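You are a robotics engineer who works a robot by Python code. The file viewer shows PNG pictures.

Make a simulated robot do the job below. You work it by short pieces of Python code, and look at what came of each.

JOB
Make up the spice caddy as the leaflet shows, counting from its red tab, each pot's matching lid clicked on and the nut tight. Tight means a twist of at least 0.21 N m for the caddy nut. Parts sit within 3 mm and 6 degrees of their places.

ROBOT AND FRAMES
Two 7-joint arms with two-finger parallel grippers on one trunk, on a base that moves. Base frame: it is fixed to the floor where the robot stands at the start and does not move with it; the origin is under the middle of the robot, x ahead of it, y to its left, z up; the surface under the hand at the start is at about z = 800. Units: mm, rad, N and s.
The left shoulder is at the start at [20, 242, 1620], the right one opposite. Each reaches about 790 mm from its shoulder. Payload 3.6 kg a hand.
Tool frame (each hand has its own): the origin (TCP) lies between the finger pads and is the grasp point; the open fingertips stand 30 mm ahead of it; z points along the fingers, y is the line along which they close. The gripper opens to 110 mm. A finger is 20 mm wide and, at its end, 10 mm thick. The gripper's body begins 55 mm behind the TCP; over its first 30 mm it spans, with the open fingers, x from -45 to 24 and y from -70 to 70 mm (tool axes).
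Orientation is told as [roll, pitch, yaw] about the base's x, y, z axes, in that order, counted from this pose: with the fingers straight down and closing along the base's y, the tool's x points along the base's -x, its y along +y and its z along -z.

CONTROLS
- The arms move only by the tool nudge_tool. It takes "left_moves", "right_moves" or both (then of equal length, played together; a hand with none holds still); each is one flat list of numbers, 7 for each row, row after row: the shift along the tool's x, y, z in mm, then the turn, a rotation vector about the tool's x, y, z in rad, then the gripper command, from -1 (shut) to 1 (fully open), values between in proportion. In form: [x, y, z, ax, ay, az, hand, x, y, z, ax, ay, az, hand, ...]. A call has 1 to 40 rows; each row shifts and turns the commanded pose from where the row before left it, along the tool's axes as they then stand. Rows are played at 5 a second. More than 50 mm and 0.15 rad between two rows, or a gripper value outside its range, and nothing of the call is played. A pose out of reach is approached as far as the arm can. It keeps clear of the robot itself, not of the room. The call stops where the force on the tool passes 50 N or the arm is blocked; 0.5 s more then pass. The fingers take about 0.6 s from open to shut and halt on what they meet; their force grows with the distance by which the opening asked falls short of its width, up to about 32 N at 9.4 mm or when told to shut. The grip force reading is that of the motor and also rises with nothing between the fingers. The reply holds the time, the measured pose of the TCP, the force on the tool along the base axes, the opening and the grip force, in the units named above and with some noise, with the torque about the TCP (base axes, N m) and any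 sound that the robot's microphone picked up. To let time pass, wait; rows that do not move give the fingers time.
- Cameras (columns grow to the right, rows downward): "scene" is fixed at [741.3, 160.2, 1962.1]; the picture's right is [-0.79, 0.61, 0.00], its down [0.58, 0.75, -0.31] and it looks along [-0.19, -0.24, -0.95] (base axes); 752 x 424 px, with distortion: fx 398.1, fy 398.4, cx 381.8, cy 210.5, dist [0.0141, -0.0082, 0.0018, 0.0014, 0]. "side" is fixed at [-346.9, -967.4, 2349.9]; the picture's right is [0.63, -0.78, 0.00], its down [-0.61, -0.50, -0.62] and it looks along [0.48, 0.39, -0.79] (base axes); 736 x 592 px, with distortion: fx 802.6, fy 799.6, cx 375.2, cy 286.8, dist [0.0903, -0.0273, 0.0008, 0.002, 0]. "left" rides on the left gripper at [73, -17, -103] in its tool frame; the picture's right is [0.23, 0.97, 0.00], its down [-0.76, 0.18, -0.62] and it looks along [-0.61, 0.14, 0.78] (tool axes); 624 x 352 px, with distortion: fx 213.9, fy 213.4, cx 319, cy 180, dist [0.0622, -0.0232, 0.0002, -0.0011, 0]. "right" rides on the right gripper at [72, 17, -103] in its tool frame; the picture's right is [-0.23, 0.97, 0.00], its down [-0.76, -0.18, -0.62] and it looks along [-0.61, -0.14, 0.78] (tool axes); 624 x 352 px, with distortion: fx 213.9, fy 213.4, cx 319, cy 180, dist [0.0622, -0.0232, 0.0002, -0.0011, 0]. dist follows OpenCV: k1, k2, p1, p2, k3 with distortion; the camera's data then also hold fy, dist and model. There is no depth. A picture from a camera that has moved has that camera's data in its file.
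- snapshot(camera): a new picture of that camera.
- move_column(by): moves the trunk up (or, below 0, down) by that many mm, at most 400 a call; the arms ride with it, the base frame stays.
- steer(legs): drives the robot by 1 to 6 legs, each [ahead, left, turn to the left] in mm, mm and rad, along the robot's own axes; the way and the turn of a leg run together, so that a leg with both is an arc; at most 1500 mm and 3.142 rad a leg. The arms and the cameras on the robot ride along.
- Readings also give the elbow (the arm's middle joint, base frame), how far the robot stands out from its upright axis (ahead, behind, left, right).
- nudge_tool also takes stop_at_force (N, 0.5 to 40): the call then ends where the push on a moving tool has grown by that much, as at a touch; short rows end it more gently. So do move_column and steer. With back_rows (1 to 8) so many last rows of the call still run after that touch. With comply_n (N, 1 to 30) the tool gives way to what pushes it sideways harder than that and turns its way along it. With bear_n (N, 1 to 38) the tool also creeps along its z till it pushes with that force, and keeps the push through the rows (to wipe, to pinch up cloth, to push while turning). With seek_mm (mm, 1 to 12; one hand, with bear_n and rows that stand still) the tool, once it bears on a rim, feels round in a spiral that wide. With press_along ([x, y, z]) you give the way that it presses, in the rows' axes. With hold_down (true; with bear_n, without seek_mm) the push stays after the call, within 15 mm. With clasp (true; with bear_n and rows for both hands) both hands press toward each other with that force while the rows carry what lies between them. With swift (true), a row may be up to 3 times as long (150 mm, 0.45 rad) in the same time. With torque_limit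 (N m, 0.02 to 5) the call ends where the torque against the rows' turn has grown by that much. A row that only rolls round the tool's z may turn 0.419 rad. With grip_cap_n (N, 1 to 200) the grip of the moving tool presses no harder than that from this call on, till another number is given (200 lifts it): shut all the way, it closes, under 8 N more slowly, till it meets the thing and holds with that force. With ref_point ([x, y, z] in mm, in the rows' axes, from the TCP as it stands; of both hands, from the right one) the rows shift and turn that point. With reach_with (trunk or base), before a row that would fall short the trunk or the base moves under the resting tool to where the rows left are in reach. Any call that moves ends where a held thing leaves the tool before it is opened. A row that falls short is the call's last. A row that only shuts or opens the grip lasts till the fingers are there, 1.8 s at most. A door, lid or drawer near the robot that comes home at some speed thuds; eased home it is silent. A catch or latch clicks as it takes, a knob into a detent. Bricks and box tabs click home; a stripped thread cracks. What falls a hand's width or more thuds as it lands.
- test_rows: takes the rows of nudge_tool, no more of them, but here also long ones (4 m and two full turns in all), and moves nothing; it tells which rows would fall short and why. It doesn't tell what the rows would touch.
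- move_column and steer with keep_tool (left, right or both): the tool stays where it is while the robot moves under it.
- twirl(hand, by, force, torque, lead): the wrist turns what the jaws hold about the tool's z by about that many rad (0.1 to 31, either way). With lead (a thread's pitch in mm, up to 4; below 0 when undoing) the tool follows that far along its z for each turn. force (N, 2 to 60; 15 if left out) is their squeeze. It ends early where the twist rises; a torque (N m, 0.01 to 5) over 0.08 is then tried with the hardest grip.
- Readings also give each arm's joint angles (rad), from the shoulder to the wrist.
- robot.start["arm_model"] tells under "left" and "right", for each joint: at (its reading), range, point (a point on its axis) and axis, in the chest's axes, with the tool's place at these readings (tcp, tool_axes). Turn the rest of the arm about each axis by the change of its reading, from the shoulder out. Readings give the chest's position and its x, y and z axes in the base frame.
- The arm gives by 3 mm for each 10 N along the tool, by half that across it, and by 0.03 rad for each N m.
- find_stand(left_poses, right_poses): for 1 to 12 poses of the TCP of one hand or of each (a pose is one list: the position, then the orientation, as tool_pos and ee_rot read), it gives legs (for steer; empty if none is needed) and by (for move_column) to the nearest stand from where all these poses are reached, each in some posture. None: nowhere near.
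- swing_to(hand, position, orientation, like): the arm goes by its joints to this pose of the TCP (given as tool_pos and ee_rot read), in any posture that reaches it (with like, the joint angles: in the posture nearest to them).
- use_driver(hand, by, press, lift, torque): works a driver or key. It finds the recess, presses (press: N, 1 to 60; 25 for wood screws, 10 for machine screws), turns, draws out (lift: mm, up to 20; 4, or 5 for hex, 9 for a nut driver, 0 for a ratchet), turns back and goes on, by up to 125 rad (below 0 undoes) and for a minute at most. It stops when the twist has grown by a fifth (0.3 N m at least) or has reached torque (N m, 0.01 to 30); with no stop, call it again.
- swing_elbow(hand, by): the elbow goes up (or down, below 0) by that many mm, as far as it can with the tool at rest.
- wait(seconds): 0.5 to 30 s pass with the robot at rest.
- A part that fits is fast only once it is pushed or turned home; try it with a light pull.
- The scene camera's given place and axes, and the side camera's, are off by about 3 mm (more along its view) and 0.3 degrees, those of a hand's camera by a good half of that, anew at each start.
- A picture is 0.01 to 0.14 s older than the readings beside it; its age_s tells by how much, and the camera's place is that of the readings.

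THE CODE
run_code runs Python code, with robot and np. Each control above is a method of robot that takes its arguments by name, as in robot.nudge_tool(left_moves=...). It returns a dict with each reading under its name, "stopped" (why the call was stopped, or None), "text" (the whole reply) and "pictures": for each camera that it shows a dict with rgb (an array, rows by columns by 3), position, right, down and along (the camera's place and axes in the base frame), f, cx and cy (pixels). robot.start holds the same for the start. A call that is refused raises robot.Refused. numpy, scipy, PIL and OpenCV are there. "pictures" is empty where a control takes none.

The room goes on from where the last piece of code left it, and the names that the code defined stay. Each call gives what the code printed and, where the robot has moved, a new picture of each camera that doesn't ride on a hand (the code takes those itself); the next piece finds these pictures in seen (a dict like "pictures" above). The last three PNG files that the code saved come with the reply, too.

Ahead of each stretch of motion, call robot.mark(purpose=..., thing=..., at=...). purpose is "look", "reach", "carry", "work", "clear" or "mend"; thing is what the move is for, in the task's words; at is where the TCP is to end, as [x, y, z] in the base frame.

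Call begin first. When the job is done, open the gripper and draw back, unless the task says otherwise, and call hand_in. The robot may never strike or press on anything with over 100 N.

Request:
begin()

```text
The code runs in /workdir/runs/start0.
time_s: 0.0
left_tool_pos: [341.9, 65.1, 1155.2]
left_ee_rot: [0.0, 0.001, 0.0]
left_force: [-0.1, 0.3, -0.2]
left_wrist_torque: [0.0, 0.02, 0.04]
left_grip_width: 109.9
left_grip_force: 0.2
left_joint angles: [0.176, -0.023, -0.562, 1.613, 0.862, -2.215, 1.36]
left_elbow: [98.9, 220.7, 1315.6]
right_tool_pos: [347.5, -218.4, 1134.6]
right_ee_rot: [0.001, 0.001, -0.001]
right_force: [0.5, -0.2, -0.3]
right_wrist_torque: [0.04, 0.03, 0.02]
right_grip_width: 109.9
right_grip_force: 0.1
right_joint angles: [0.031, -0.052, -0.021, 1.688, 0.684, -2.133, 0.75]
right_elbow: [57.7, -227.2, 1310.7]
trunk travel left (down, up): [-733.0, 30.0]
robot x, y, heading: [0.8, 1.0, -0.0]
stands out: [407.0, 270.0, 304.0, 298.0]
chest position: [0.4, 0.7, 1619.5]
chest axes: [[1.0, 0.0, -0.0005], [0.0, 1.0, 0.0], [0.0005, 0.0, 1.0]]
at 0 s; pictures: scene, side
```

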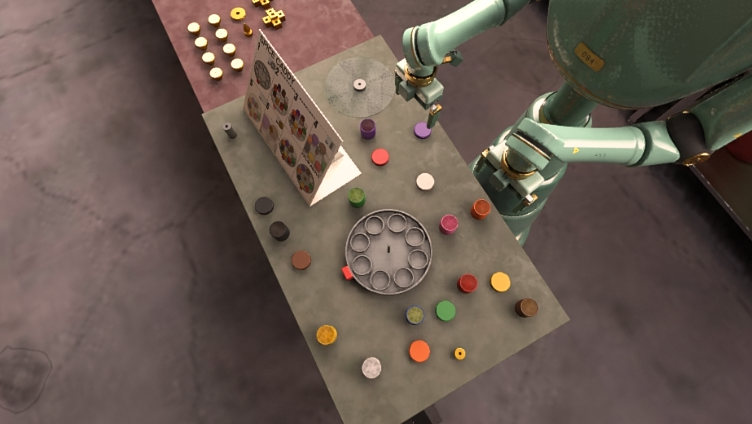

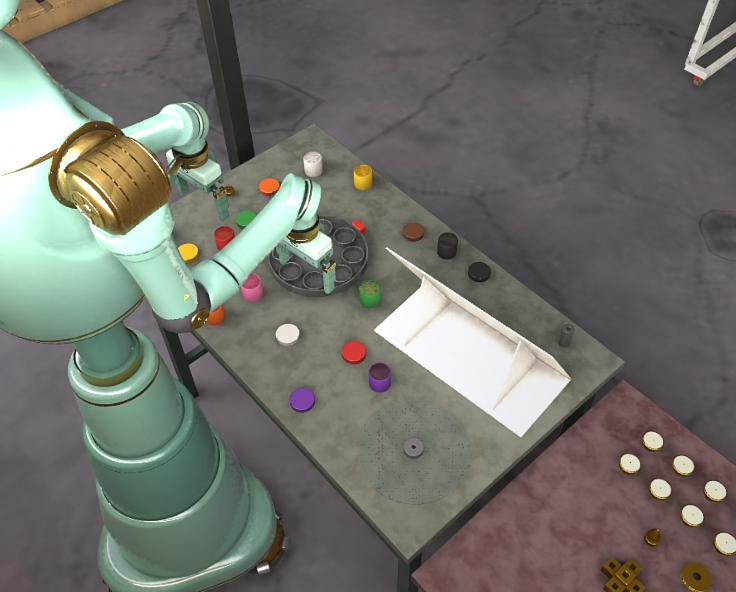

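```python
from PIL import Image
import cv2, os
print(robot.start.keys())
print(robot.start['arm_model'])
P={}
for c in ['scene','side','left','right']:
    r=robot.snapshot(camera=c)
    p=r['pictures'][c]
    P[c]=p
    print(c,{k:v for k,v in p.items() if k!='rgb'})
    Image.fromarray(p['rgb']).save(f'{c}0.png')
def up(img,box,s,name):
    im=Image.fromarray(img).crop(box); im=im.resize((int(im.width*s),int(im.height*s)),Image.LANCZOS); im.save(name)
up(P['scene']['rgb'],(200,10,400,220),5,'a.png')
up(P['left']['rgb'],(0,0,624,352),2,'b.png')
up(P['right']['rgb'],(0,0,624,352),2,'c.png')
```

```text
dict_keys(['stopped', 'text', 'time_s', 'left_tool_pos', 'left_ee_rot', 'left_force', 'left_wrist_torque', 'left_grip_width', 'left_grip_force', 'left_joint angles', 'left_elbow', 'right_tool_pos', 'right_ee_rot', 'right_force', 'right_wrist_torque', 'right_grip_width', 'right_grip_force', 'right_joint angles', 'right_elbow', 'trunk travel left (down, up)', 'robot x, y, heading', 'stands out', 'chest position', 'chest axes', 'pictures', 'arm_model'])
{'left': {'at': [0.17575, -0.02217, -0.562, 1.61251, 0.86272, -2.21552, 1.35979], 'range': [[-1.15192, 2.96706], [-0.40143, 2.56563], [-2.56563, 2.56563], [0.03491, 2.51327], [-2.86234, 2.86234], [-2.86234, 2.86234], [-3.00197, 3.00197]], 'point': [[19.6, 173.7, 0.2], [19.6, 241.8, 0.2], [36.0, 239.7, -91.9], [98.4, 219.3, -302.2], [180.4, 169.0, -312.2], [341.6, 65.0, -272.9], [341.6, 65.0, -327.9]], 'axis': [[0.0, -1.0, 0.0], [0.9846, 0.0, 0.175], [-0.175, 0.0222, 0.9843], [-0.5279, -0.846, -0.0748], [-0.823, 0.5313, -0.2007], [-0.8468, -0.1815, 0.5], [-0.0002, 0.0, 1.0]], 'slides': [False, False, False, False, False, False, False], 'tcp': [341.6, 65.0, -462.9], 'tool_axes': [[-1.0, -0.0002, -0.0002], [-0.0002, 1.0, 0.0], [0.0002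, 0.0, -1.0]]}, 'right': {'at': [0.03176, -0.05184, -0.02112, 1.68843, 0.68469, -2.13297, 0.75119], 'range': [[-1.15192, 2.96706], [-0.40143, 2.56563], [-2.56563, 2.56563], [0.03491, 2.51327], [-2.86234, 2.86234], [-2.86234, 2.86234], [-3.00197, 3.00197]], 'point': [[19.6, -173.6, 0.3], [19.6, -241.6, 0.3], [22.6, -236.8, -93.2], [58.7, -224.9, -310.2], [154.1, -221.9, -325.2], [347.7, -219.0, -295.8], [347.8, -219.0, -350.8]], 'axis': [[0.0, -1.0, 0.0], [-0.9995, 0.0, -0.032], [0.0319, 0.0518, -0.9981], [0.0227, -0.9984, -0.0511], [0.9886, 0.0148, 0.1501], [0.5913, -0.6328, -0.4999], [0.0005, 0.0, -1.0]], 'slides': [False, False, False, False, False, False, False], 'tcp': [347.8, -219.0, -485.8], 'tool_axes': [[-1.0, 0.0, -0.0005], [0.0, 1.0, 0.0], [0.0005, 0.0, -1.0]]}}
scene {'position': array([ 741.3,  160.2, 1962.1]), 'right': array([-0.7912,  0.6115,  0.    ]), 'down': array([ 0.5823,  0.7535, -0.3052]), 'along': array([-0.1867, -0.2415, -0.9523]), 'f': 398.1, 'cx': 381.8, 'cy': 210.5, 'fy': 398.4, 'dist': array([ 0.0141, -0.0082,  0.0018,  0.0014,  0.    ]), 'model': 'radial', 'age_s': 0.021}
side {'position': array([-346.9, -967.4, 2349.9]), 'right': array([ 0.6301, -0.7765,  0.    ]), 'down': array([-0.6105, -0.4954, -0.618 ]), 'along': array([ 0.4799,  0.3894, -0.7862]), 'f': 802.6, 'cx': 375.2, 'cy': 286.8, 'fy': 799.6, 'dist': array([ 0.0903, -0.0273,  0.0008,  0.002 ,  0.    ]), 'model': 'radial', 'age_s': 0.045}
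left {'position': array([ 270.2,   48.4, 1257.9]), 'right': array([-0.2265,  0.974 ,  0.001 ]), 'down': array([0.7614, 0.1765, 0.6239]), 'along': array([ 0.6074,  0.142 , -0.7815]), 'f': 213.9, 'cx': 319.0, 'cy': 180.0, 'fy': 213.4, 'dist': array([ 0.0622, -0.0232,  0.0002, -0.0011,  0.    ]), 'model': 'radial', 'age_s': 0.033}
right {'position': array([ 275.4, -201.4, 1236.2]), 'right': array([2.271e-01, 9.739e-01, 3.000e-04]), 'down': array([ 0.7617, -0.1777,  0.623 ]), 'along': array([ 0.6067, -0.1412, -0.7822]), 'f': 213.9, 'cx': 319.0, 'cy': 180.0, 'fy': 213.4, 'dist': array([ 0.0622, -0.0232,  0.0002, -0.0011,  0.    ]), 'model': 'radial', 'age_s': 0.039}
at 0 s; pictures: a.png, b.png, c.png
```

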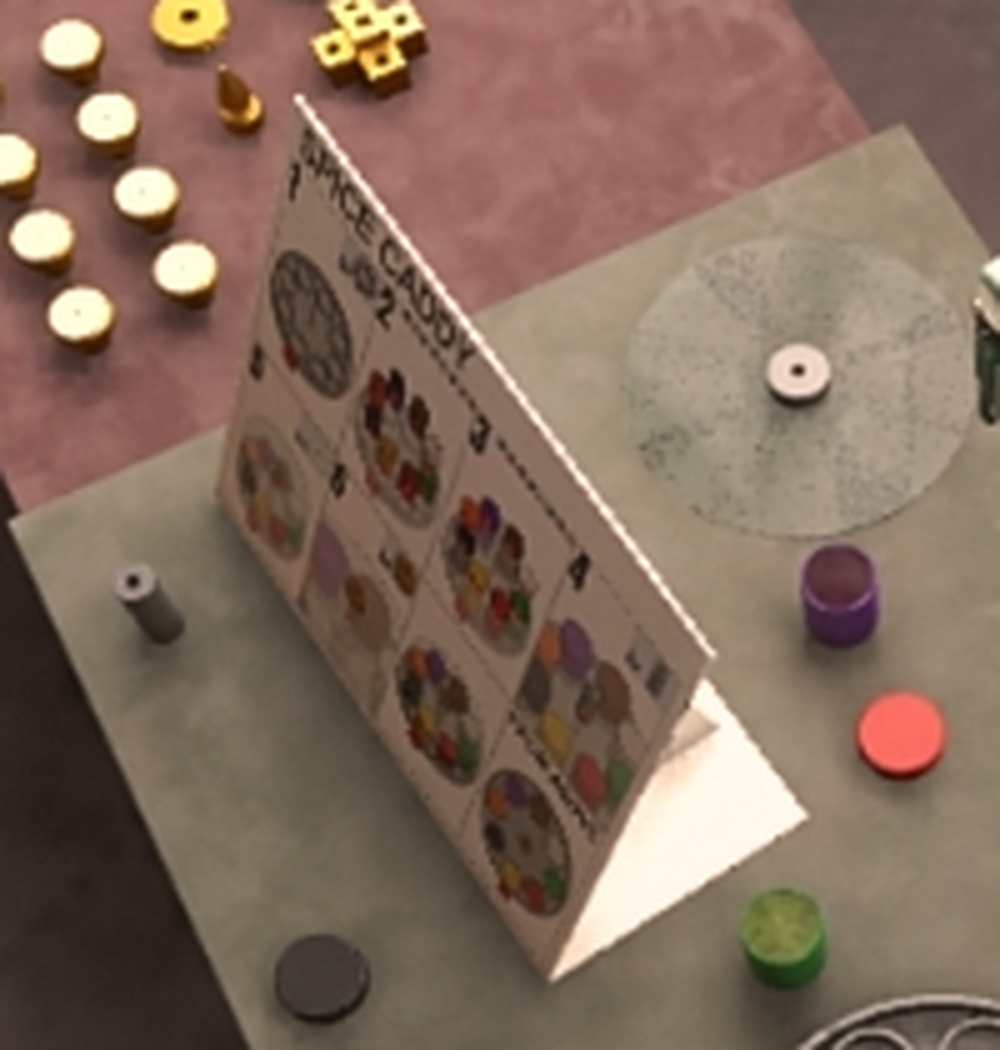

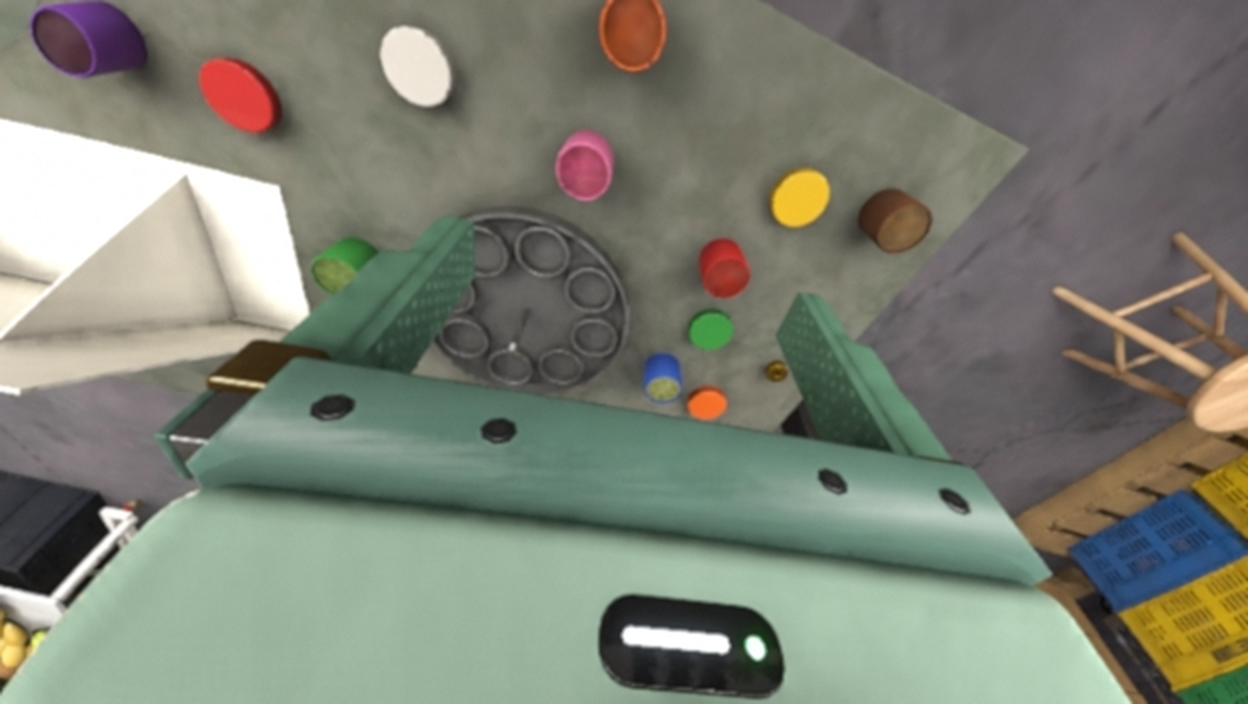

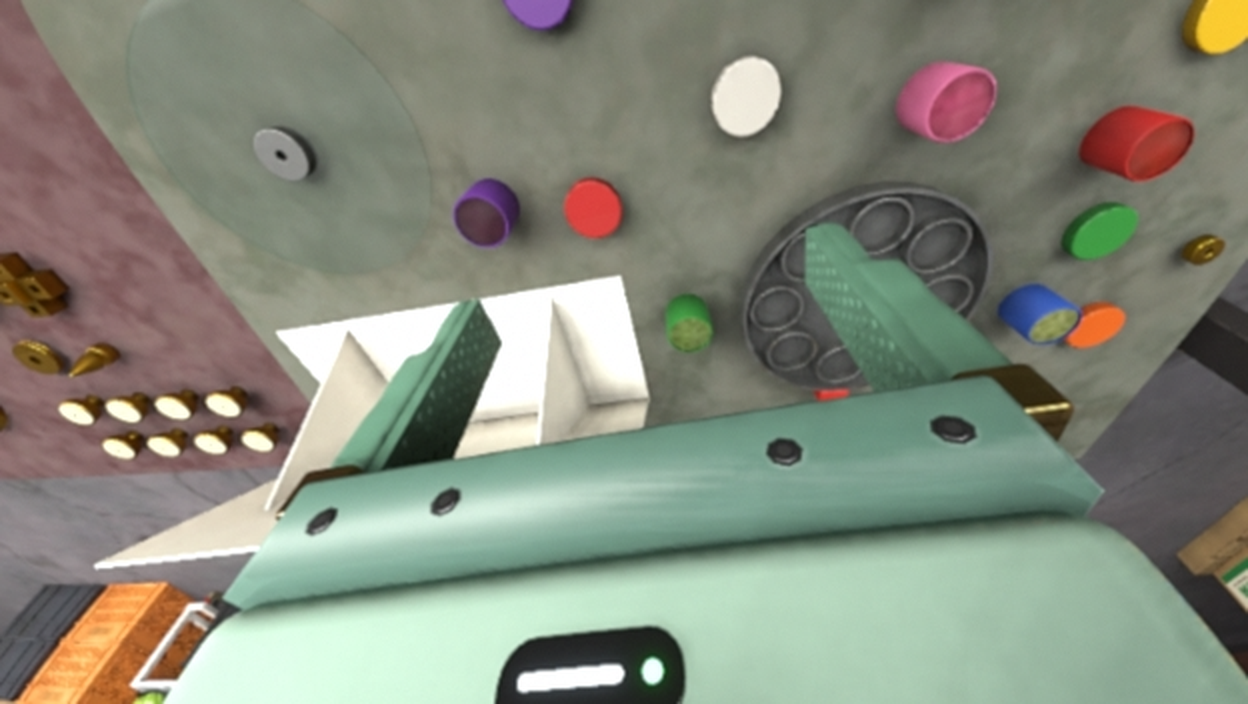

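```python
def avg(c,n=12):
    ims=[]
    for i in range(n):
        p=robot.snapshot(camera=c)['pictures'][c]
        ims.append(p['rgb'].astype(np.float32))
    p=dict(p); p['f32']=np.mean(ims,0); p['rgb']=np.clip(p['f32']+.5,0,255).astype(np.uint8); p['sd']=np.std(ims,0).mean()
    return p
def Kof(p): return np.array([[p['f'],0,p['cx']],[0,p['fy'],p['cy']],[0,0,1.]])
def Rof(p):
    R=np.array([p['right'],p['down'],p['along']],float)
    u,s,vt=np.linalg.svd(R); return u@vt
def ray(p,uv):
    n=cv2.undistortPointsIter(np.array(uv,float).reshape(-1,1,2),Kof(p),np.array(p['dist'],float),None,None,(cv2.TERM_CRITERIA_COUNT|cv2.TERM_CRITERIA_EPS,50,1e-9)).reshape(-1,2)
    d=np.c_[n,np.ones(len(n))]@Rof(p)
    return d/np.linalg.norm(d,axis=1,keepdims=True)
def onz(p,uv,z):
    d=ray(p,uv); t=(z-p['position'][2])/d[:,2]
    return np.squeeze(p['position']+d*t[:,None])
def proj(p,X):
    X=np.array(X,float).reshape(-1,3)
    c=(X-p['position'])@Rof(p).T
    x=c[:,0]/c[:,2]; y=c[:,1]/c[:,2]; k1,k2,p1,p2,k3=p['dist']; r2=x*x+y*y
    g=1+k1*r2+k2*r2*r2+k3*r2**3
    xd=x*g+2*p1*x*y+p2*(r2+2*x*x); yd=y*g+p1*(r2+2*y*y)+2*p2*x*y
    return np.squeeze(np.c_[p['f']*xd+p['cx'],p['fy']*yd+p['cy']])
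def tri(obs):
    A=np.zeros((3,3));b=np.zeros(3);L=[]
    for p,uv in obs:
        d=ray(p,uv)[0]; M=np.eye(3)-np.outer(d,d); A+=M; b+=M@p['position']; L.append((M,p['position']))
    X=np.linalg.solve(A,b)
    return X,[round(float(np.linalg.norm(M@(X-o))),1) for M,o in L]
for c in ['scene','side','left','right']:
    P[c]=avg(c); print(c,P[c]['sd'])
S0=dict(P)
# leaflet corners in scene
src=np.float32([[200+298/5,10+97/5],[200+713/5,10+657/5],[200+553/5,10+980/5],[200+217/5,10+495/5]])-0.5
W,H=1400,900
M=cv2.getPerspectiveTransform(src,np.float32([[20,20],[W-20,20],[W-20,H-20],[20,H-20]]))
o=cv2.warpPerspective(P['scene']['f32'],M,(W,H),flags=cv2.INTER_CUBIC)
o=np.clip(o*np.array([1.45,1.8,1.95]),0,255).astype(np.uint8)
Image.fromarray(o).save('a.png')
up(P['scene']['rgb'],(240,100,580,400),4,'b.png')
up(P['side']['rgb'],(150,110,640,520),3,'c.png')
```

```text
scene 0.71438587
side 0.71195143
left 4.955852
right 6.866796
at 0 s; pictures: a.png, b.png, c.png
```

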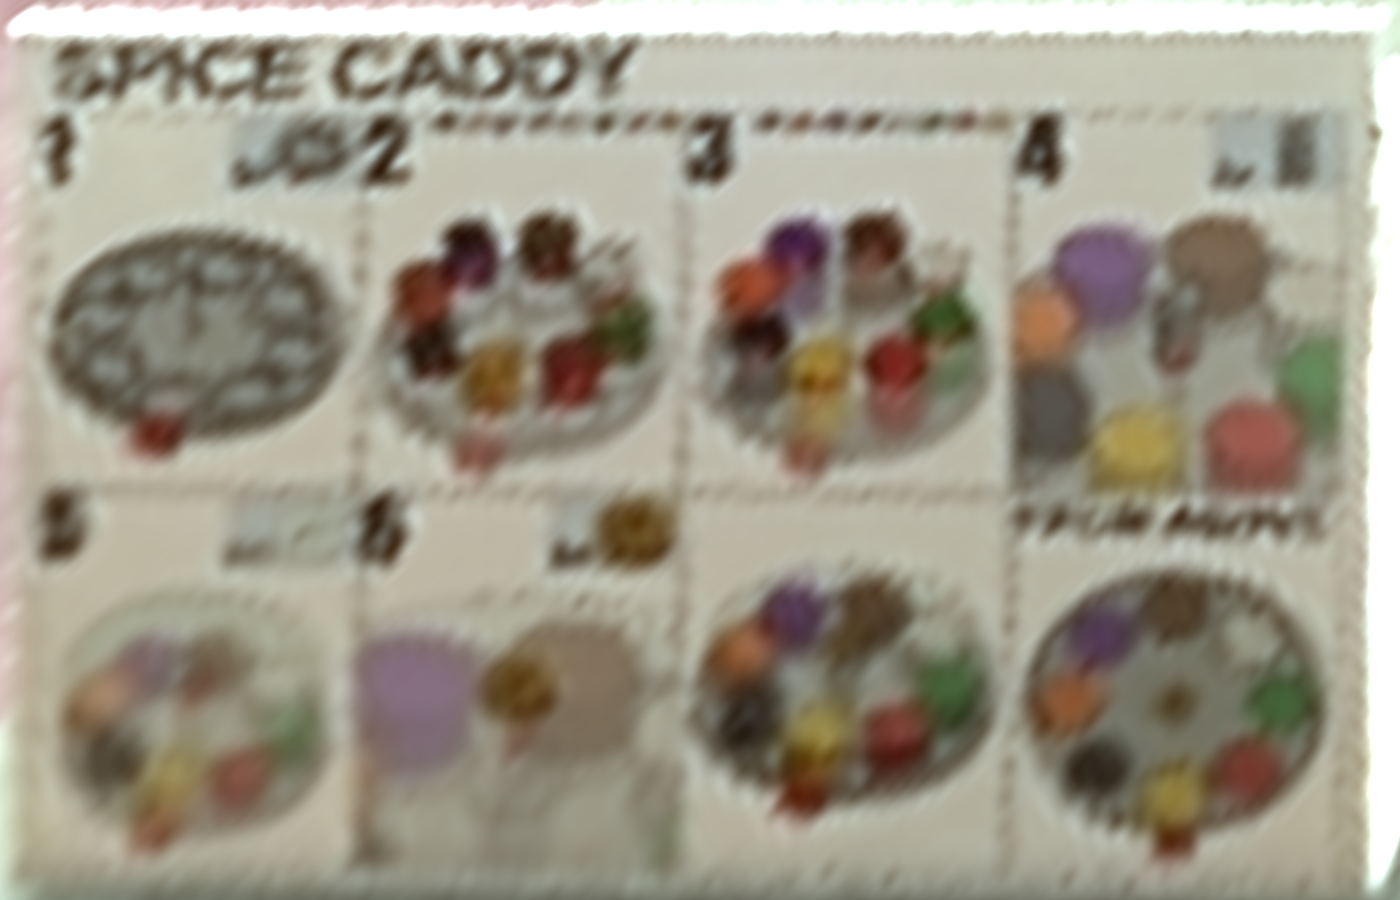

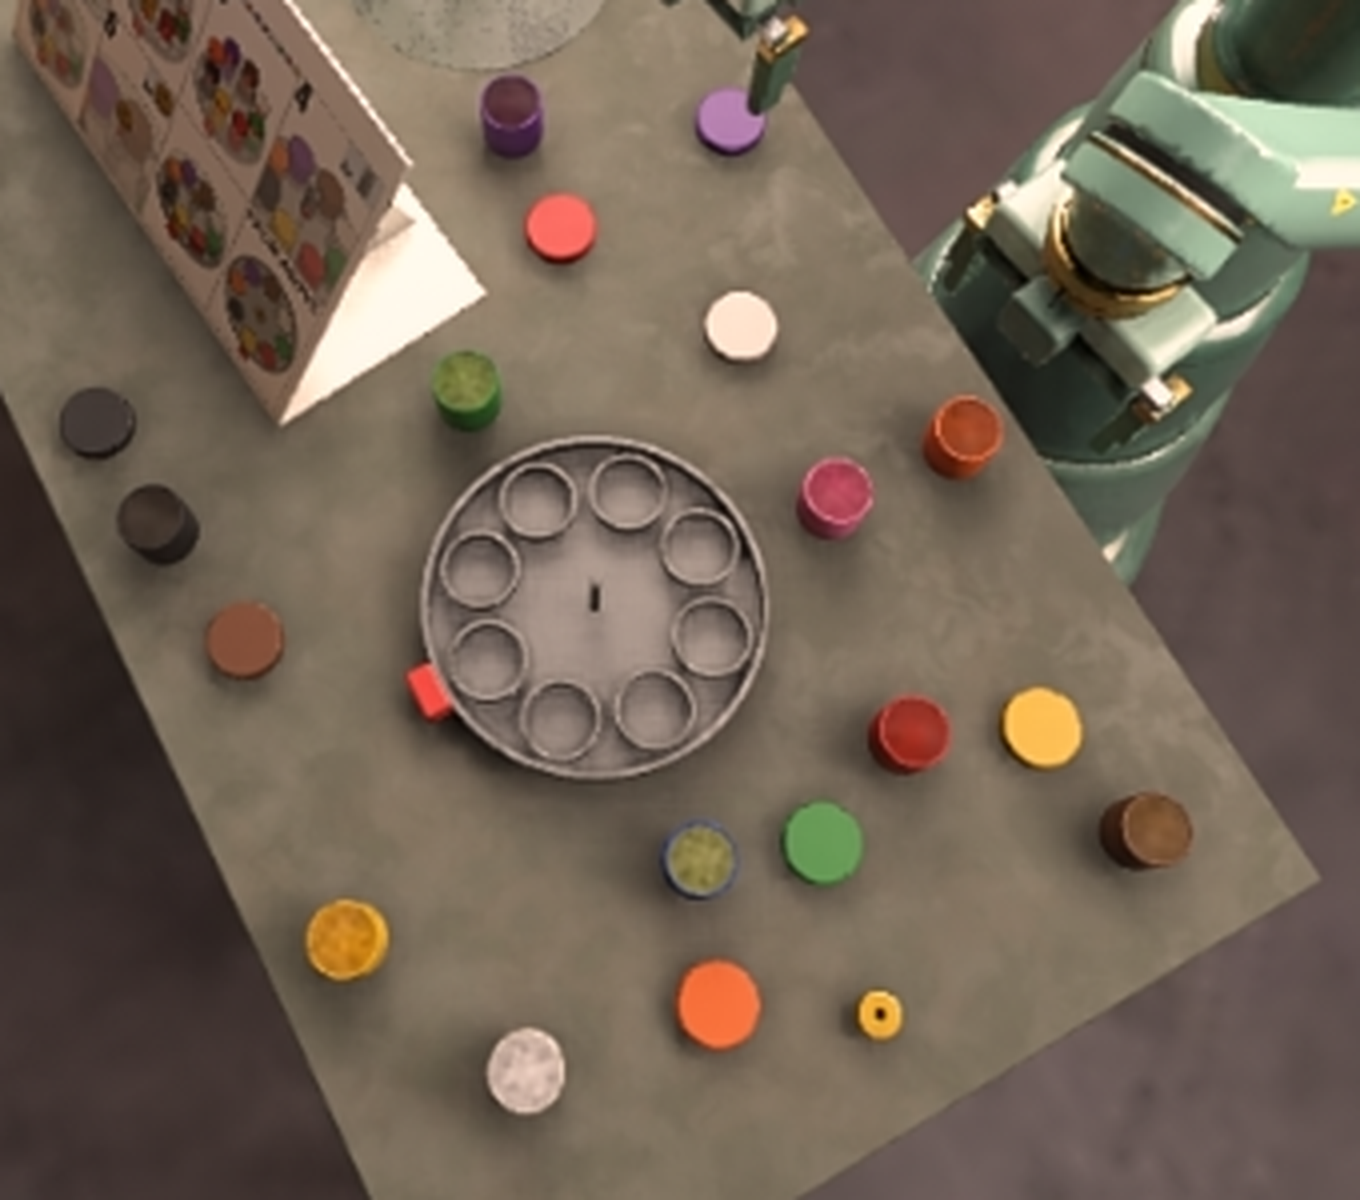

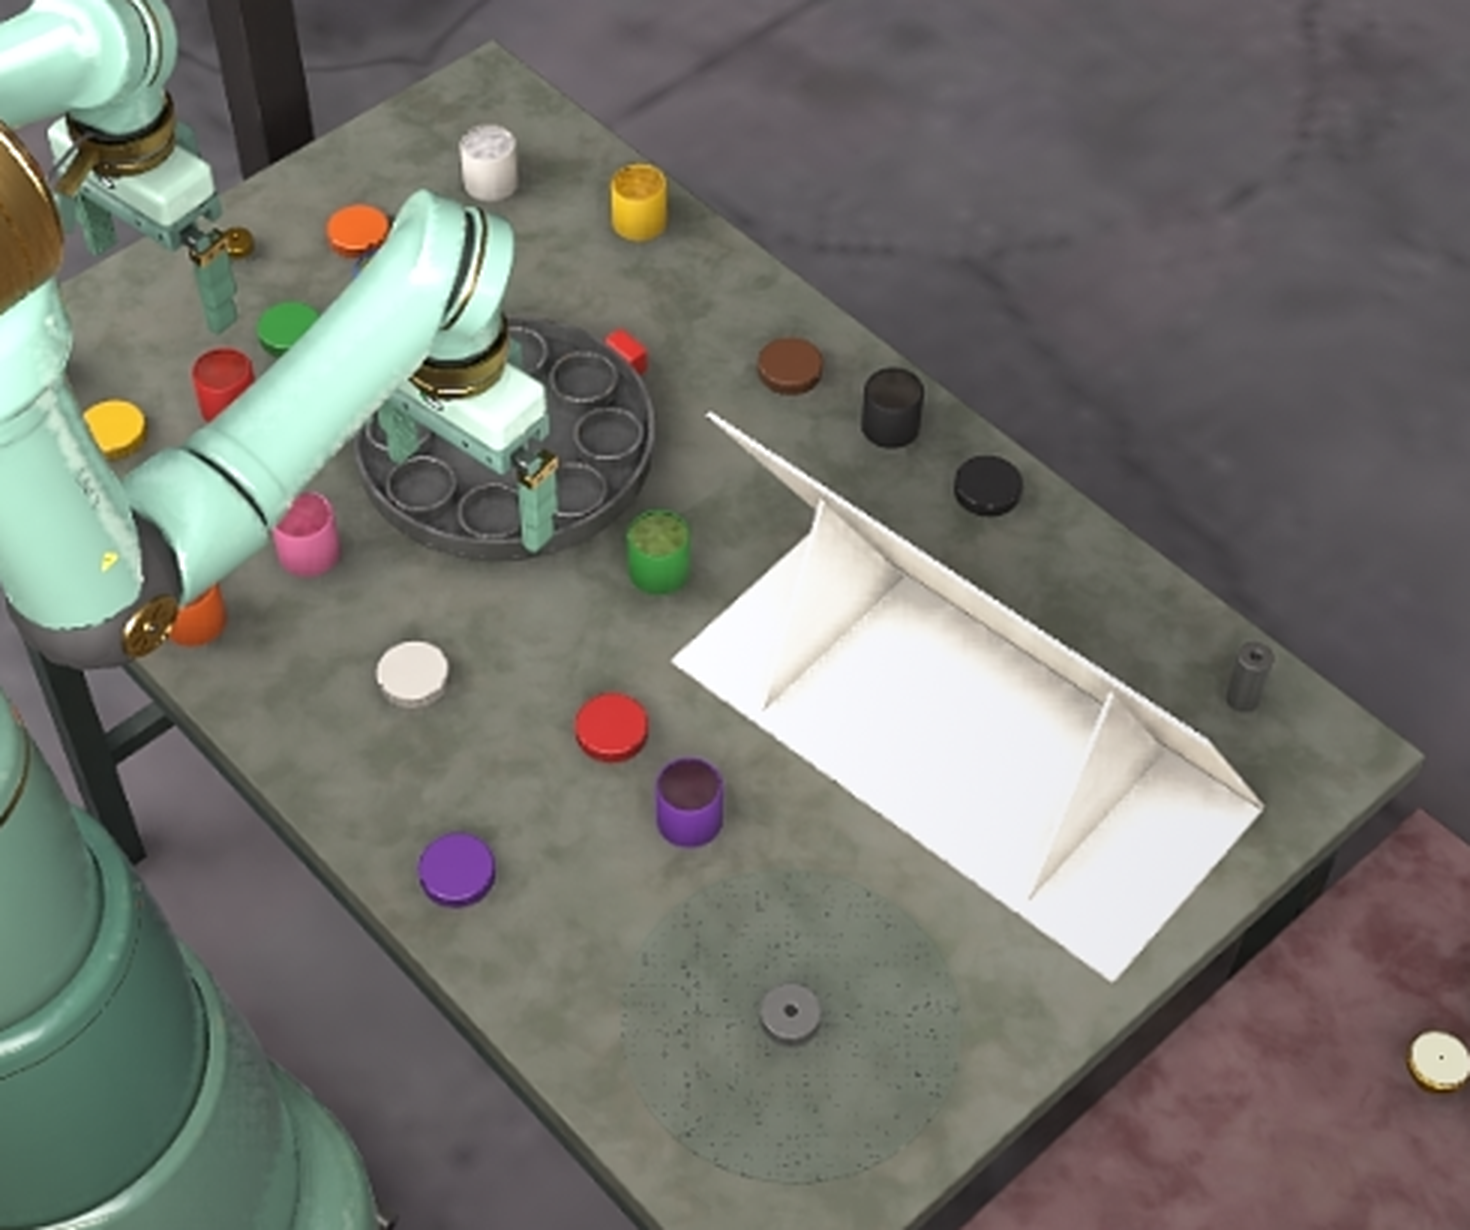

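```python
sc=lambda x,y:(240+x/4-.5,100+y/4-.5)
sa=lambda x,y:(200+x/5-.5,10+y/5-.5)
sd=lambda x,y:(150+x/3-.5,110+y/3-.5)
h2=lambda x,y:(x/2-.5,y/2-.5)
O={
'lid_purple':dict(scene=sc(730,119),side=sd(457,865)),
'lid_red':dict(scene=sc(561,226),side=sd(612,722),left=h2(238,95),right=h2(593,209)),
'lid_white':dict(scene=sc(741,325),side=sd(412,669),left=h2(415,66),right=h2(747,96)),
'lid_black':dict(scene=sc(96,420),side=sd(988,480)),
'lid_brown':dict(scene=sc(244,638),side=sd(790,361)),
'lid_yellow':dict(scene=sc(1043,727),side=sd(114,424),left=h2(801,198)),
'lid_green':dict(scene=sc(822,843),side=sd(289,323),left=h2(711,331),right=h2(1102,231)),
'lid_orange':dict(scene=sc(719,1005),side=sd(358,226),left=h2(707,404),right=h2(1095,326)),
'pot_purple':dict(scene=sc(512,102),side=sd(690,783),left=h2(62,39),right=h2(483,218)),
'pot_green':dict(scene=sc(467,380),side=sd(659,533),right=h2(689,331)),
'pot_black':dict(scene=sc(151,517),side=sd(894,389)),
'pot_yellow':dict(scene=sc(343,940),side=sd(639,183)),
'pot_white':dict(scene=sc(526,1072),side=sd(488,144)),
'pot_red':dict(scene=sc(913,732),side=sd(223,370),left=h2(727,276),right=h2(1157,147)),
'pot_brown':dict(scene=sc(1155,829),left=h2(902,227)),
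'pot_orange':dict(scene=sc(967,430),left=h2(633,33)),
'pot_pink':dict(scene=sc(838,491),left=h2(585,173),right=h2(961,104)),
'pot_blue':dict(scene=sc(701,860),left=h2(663,388),right=h2(1055,325)),
'nut':dict(scene=sc(880,1014),left=h2(777,371),right=h2(1206,248)),
'cover':dict(scene=sa(798,370),side=sd(790,1011),right=h2(280,155)),
'spacer':dict(scene=sa(134,581),side=sd(1255,656)),
'post':dict(scene=sc(595,587),left=h2(512,346)),
'leaf_base1':dict(scene=sc(486,293),side=sd(671,661),left=h2(280,185),right=h2(621,276)),
'leaf_top1':dict(scene=sc(412,163),side=sd(708,413)),
'leaf_top2':dict(scene=sa(298,97),side=sd(1206,738),right=h2(95,567)),
'leaf_b2':dict(side=sd(1114,982),right=h2(277,331)),
'leaf_b3':dict(side=sd(1264,806),scene=sa(217,495)),
'table_c1':dict(scene=sc(1321,880),left=h2(1028,149)),
'table_c2':dict(scene=sa(10,522),side=sd(1424,756)),
}
for k,o in O.items():
    X,e=tri([(S0[c],uv) for c,uv in o.items()]); print(k,X.round(1),e)
```

```text
lid_purple [ 246.3 -273.6  811.9] [4.0, 4.0]
lid_red [ 411.3 -280.4  808.2] [2.3, 6.9, 3.1, 2.2]
lid_white [ 351.4 -127.4  810.7] [1.0, 6.5, 2.1, 3.5]
lid_black [ 791.8 -369.2  813.3] [3.2, 3.2]
lid_brown [ 796.5 -161.2  811.7] [2.8, 2.8]
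lid_yellow [378.9 240.9 809.5] [3.6, 7.8, 4.7]
lid_green [554.8 208.5 807.5] [0.6, 7.2, 2.6, 4.3]
lid_orange [680.8 246.7 806.5] [1.4, 7.2, 2.6, 4.4]
pot_purple [ 386.9 -375.5  844.8] [2.4, 7.9, 2.5, 3.8]
pot_green [ 554.6 -210.2  845.3] [2.7, 6.6, 4.2]
pot_black [ 798.7 -266.2  847.5] [3.1, 3.1]
pot_yellow [857.   57.4 845.6] [3.1, 3.1]
pot_white [809.9 197.  845.4] [3.4, 3.4]
pot_red [461.2 188.1 843.2] [0.8, 7.6, 3.1, 4.4]
pot_brown [372.6 339.3 838.2] [0.1, 0.1]
pot_orange [283.7  47.6 845.3] [0.1, 0.1]
pot_pink [388.6  26.3 846.5] [1.5, 0.4, 1.6]
pot_blue [631.  166.3 844.4] [1.7, 2.5, 2.7]
nut [595.1 319.  808.5] [1.7, 1.5, 2.5]
cover [ 304.2 -535.1  814.5] [2.6, 4.4, 1.9]
spacer [ 741.6 -639.8  858.5] [3.2, 3.2]
post [578.  -22.6 875.9] [1.0, 1.0]
leaf_base1 [ 491.4 -274.3  797.3] [3.0, 5.8, 3.3, 1.7]
leaf_top1 [ 532.5 -277.4 1063.4] [3.6, 3.6]
leaf_top2 [ 514.3 -694.4 1065.2] [2.9, 3.9, 1.6]
leaf_b2 [ 475.6 -696.5  796.9] [3.4, 3.4]
leaf_b3 [ 665.3 -702.4  803.8] [4.6, 4.6]
table_c1 [289.1 442.9 791.1] [0.1, 0.1]
table_c2 [ 784.  -771.9  798.8] [3.5, 3.5]
at 0 s; pictures: none, as the robot has not moved
```

```python
def crop(p,uv,hw,S):
    u,v=uv; s=S/(2*hw)
    M=np.array([[s,0,-(u-hw)*s],[0,s,-(v-hw)*s]])
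    return cv2.warpAffine(p['rgb'],M,(S,S),flags=cv2.INTER_CUBIC)
def sheet(tiles,n,name):
    S=tiles[0].shape
    while len(tiles)%n: tiles.append(np.zeros(S,np.uint8))
    Image.fromarray(np.vstack([np.hstack(tiles[i:i+n]) for i in range(0,len(tiles),n)])).save(name)
t=[]
for k in ['nut','spacer','cover','post','lid_red','pot_purple']:
    for c,uv in O[k].items(): t.append(crop(S0[c],uv,20,300))
t.append(crop(S0['side'],sd(235,242),20,300))
sheet(t,5,'a.png')
sheet([crop(S0['scene'],sc(595,607),52,700),crop(S0['side'],sd(505,440),58,700),crop(S0['left'],h2(530,300),58,700),crop(S0['right'],h2(865,290),70,700)],2,'b.png')
```

```text
at 0 s; pictures: a.png, b.png
```

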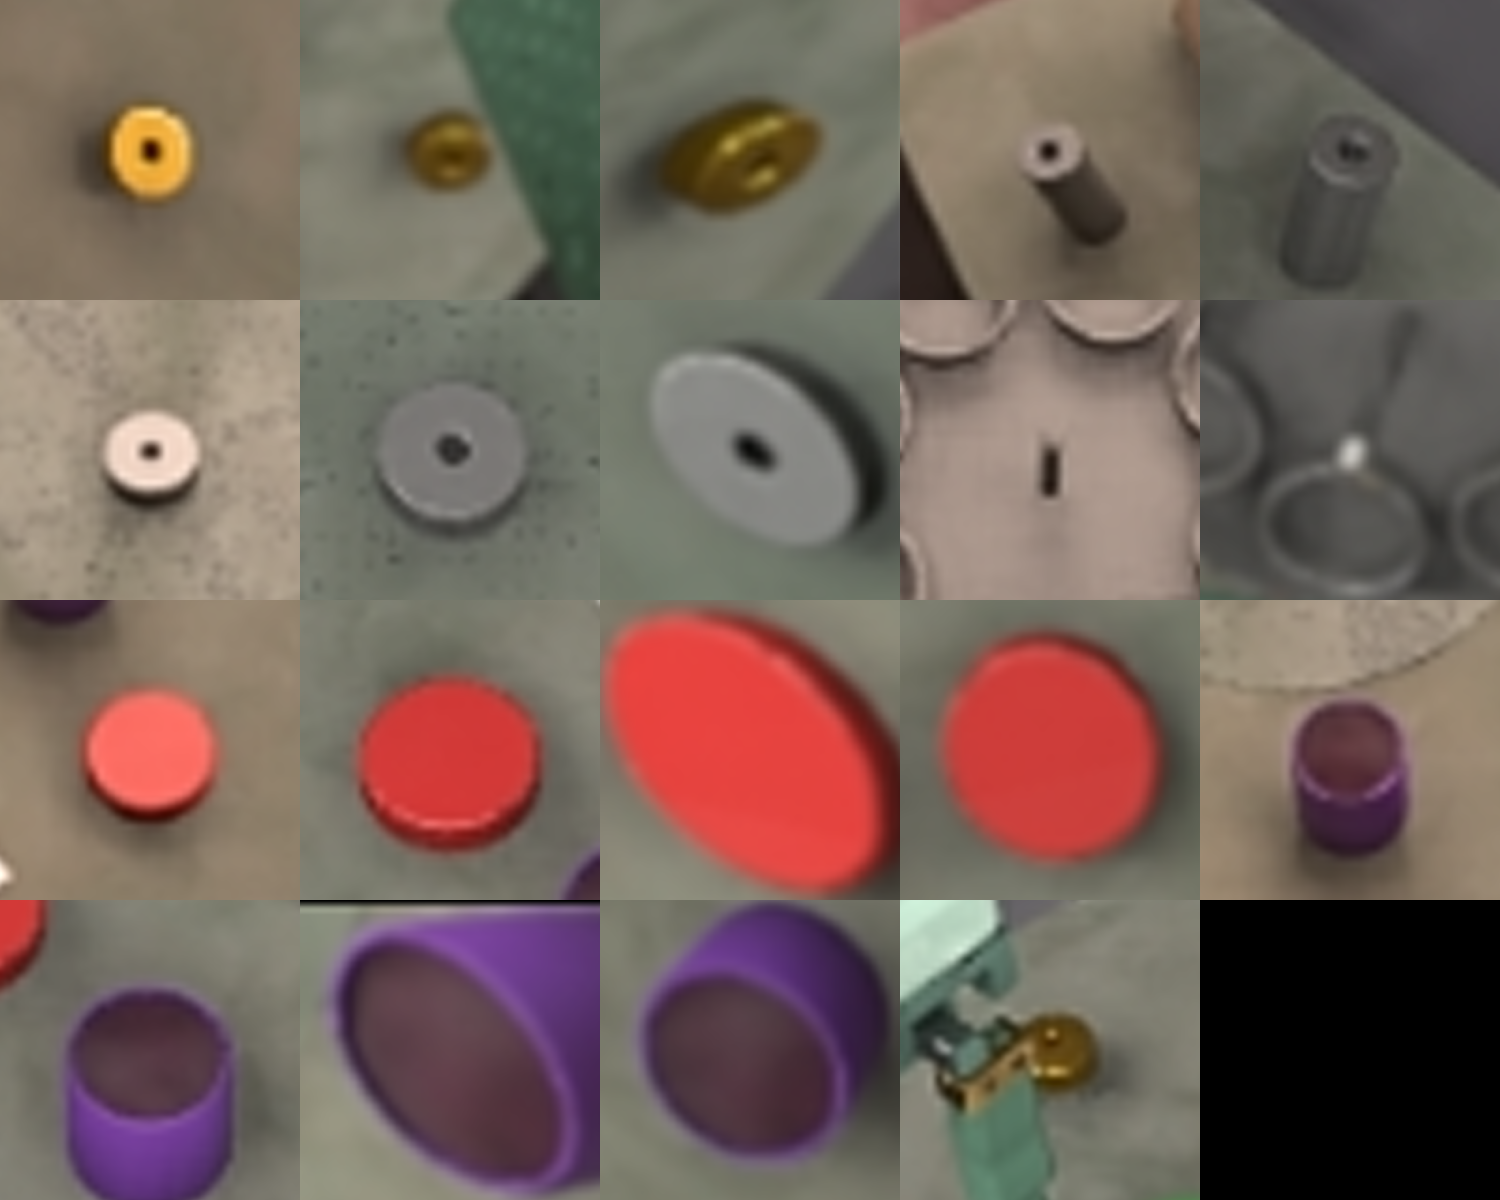

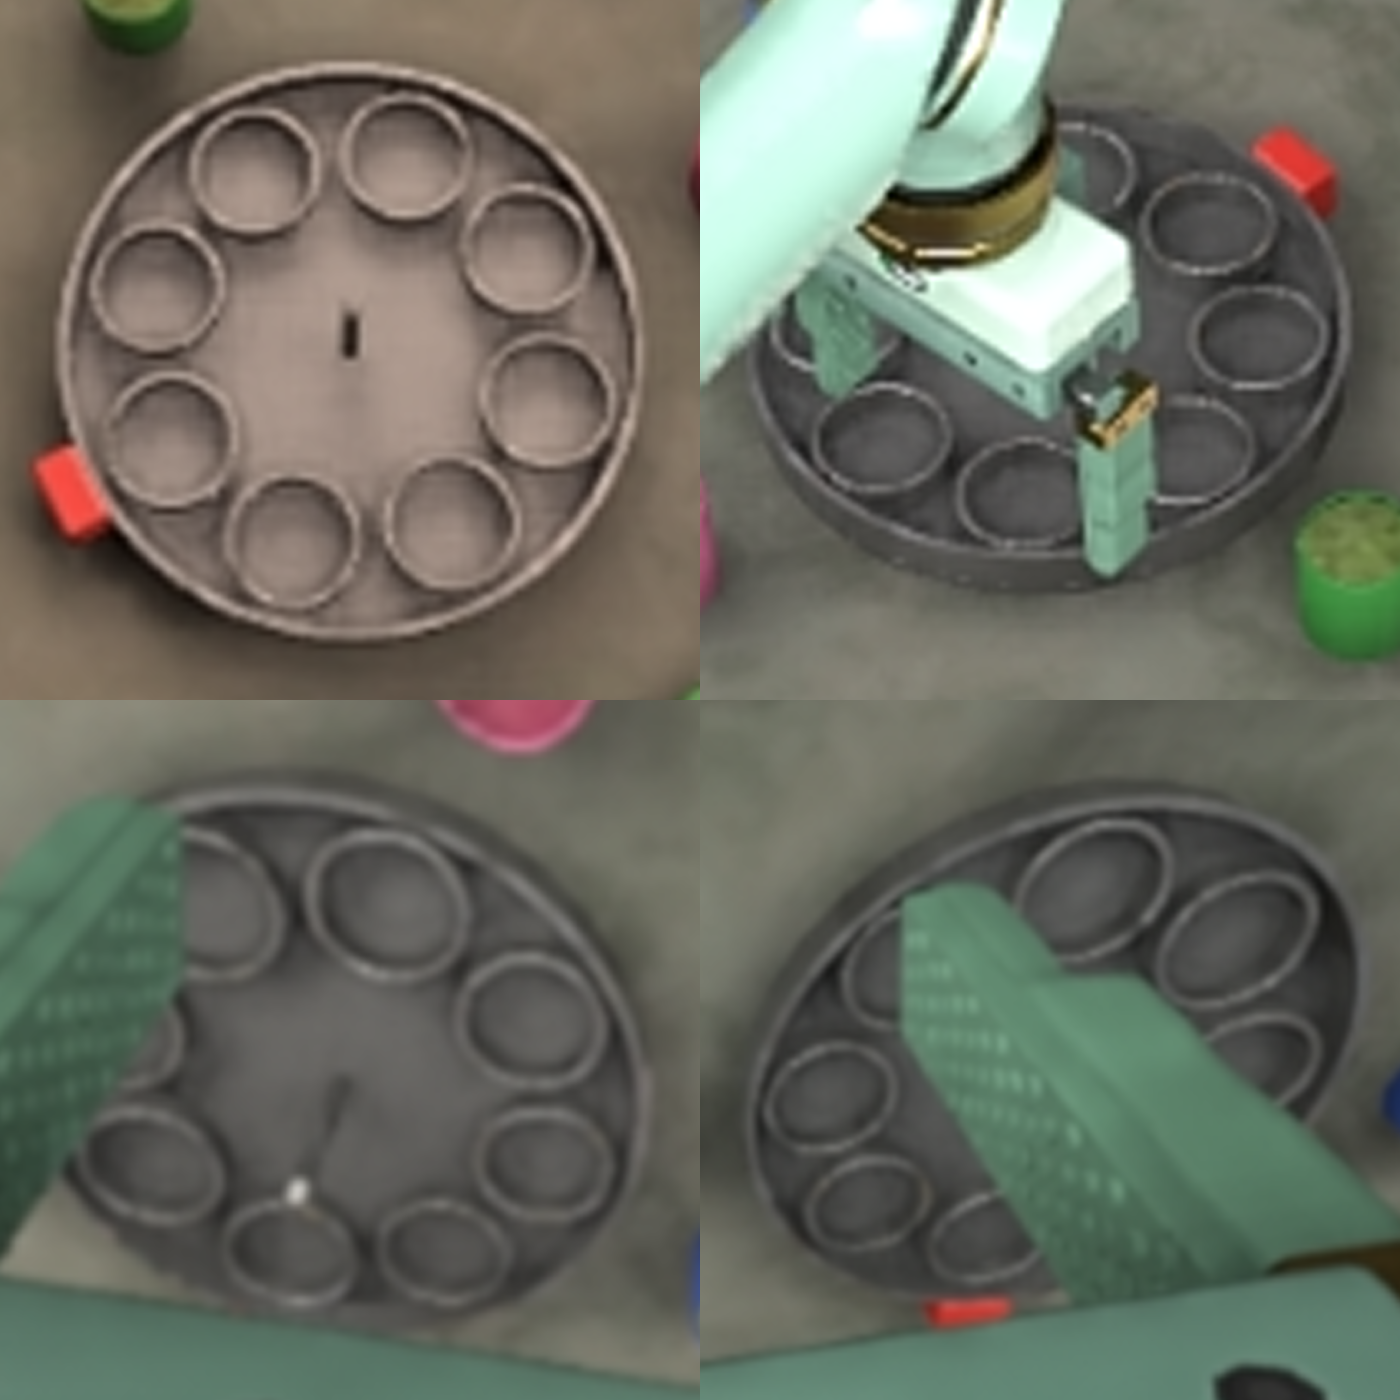

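```python
def fs(l=None,r=None):
    kw={}
    if l: kw['left_poses']=l
    if r: kw['right_poses']=r
    try:
        q=robot.find_stand(**kw); return q['text']
    except Exception as e: return 'ERR '+str(e)
D=[0,0,0]
print('tray L',fs(l=[[578,-22,850]+D]))
print('tray both',fs(l=[[670,-30,850]+D,[490,-10,850]+D,[578,-110,850]+D],r=[[670,-30,850]+D,[490,-10,850]+D,[578,70,850]+D]))
print('yellow',fs(l=[[857,57,850]+D]))
print('yellow+white+tray',fs(l=[[857,57,850]+D,[810,197,850]+D,[578,-110,850]+D,[372,339,850]+D,[283,47,850]+D]))
print('black',fs(r=[[799,-266,850]+D,[792,-369,830]+D]))
print('spacer',fs(r=[[742,-640,860]+D]))
print('cover',fs(r=[[304,-535,830]+D]))
for nm,c,uv,z in [('near right corner','scene',(381,35),797),('near right corner','side',(406,558),797),('far left','side',(314,124),797),('t2 a','side',(624,380),797),('t2 b','side',(414,573),797),('t2a','scene',(204,111),797),('t2b','scene',(374,38),797),('post','side',(237,160),0)]:
    print(nm,onz(S0[c],uv,z).round())
# top-down map
def ortho(p,z,x0=100,x1=1000,y0=-850,y1=500,s=1.0):
    xs=np.arange(x1,x0,-1/s); ys=np.arange(y1,y0,-1/s)
    Y,X=np.meshgrid(ys,xs); uv=proj(p,np.c_[X.ravel(),Y.ravel(),np.full(X.size,z)]).reshape(X.shape+(2,)).astype(np.float32)
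    return cv2.remap(p['rgb'],uv[...,0],uv[...,1],cv2.INTER_CUBIC)
o=ortho(S0['scene'],800).copy()
for x in range(100,1001,100): cv2.line(o,(0,1000-x),(15,1000-x),(255,255,0)); cv2.putText(o,str(x),(18,1005-x),0,.45,(255,255,0))
for y in range(-800,501,100): cv2.line(o,(500-y,0),(500-y,15),(255,255,0)); cv2.putText(o,str(y),(485-y,30),0,.45,(255,255,0))
Image.fromarray(o).save('a.png')
Image.fromarray(S0['side']['rgb']).resize((1472,1184),Image.LANCZOS).save('b.png')
```

```text
tray L legs: [[75.0, -75.0, 0.0]]
by: -500.0
tray both legs: []
by: -700.0
yellow legs: [[975.0, -375.0, 0.0]]
by: -200.0
yellow+white+tray legs: None
by: None
black legs: [[975.0, -150.0, 0.0]]
by: -400.0
spacer legs: [[975.0, -375.0, 0.0]]
by: -200.0
cover legs: []
by: -400.0
near right corner [ 113. -659.  797.]
near right corner [ 120. -664.  797.]
far left [959. 323. 797.]
t2 a [ 745. -797.  797.]
t2 b [ 107. -693.  797.]
t2a [ 769. -775.  797.]
t2b [ 140. -664.  797.]
post [1251. 1084.    0.]
at 0 s; pictures: scene, side, a.png, b.png
```

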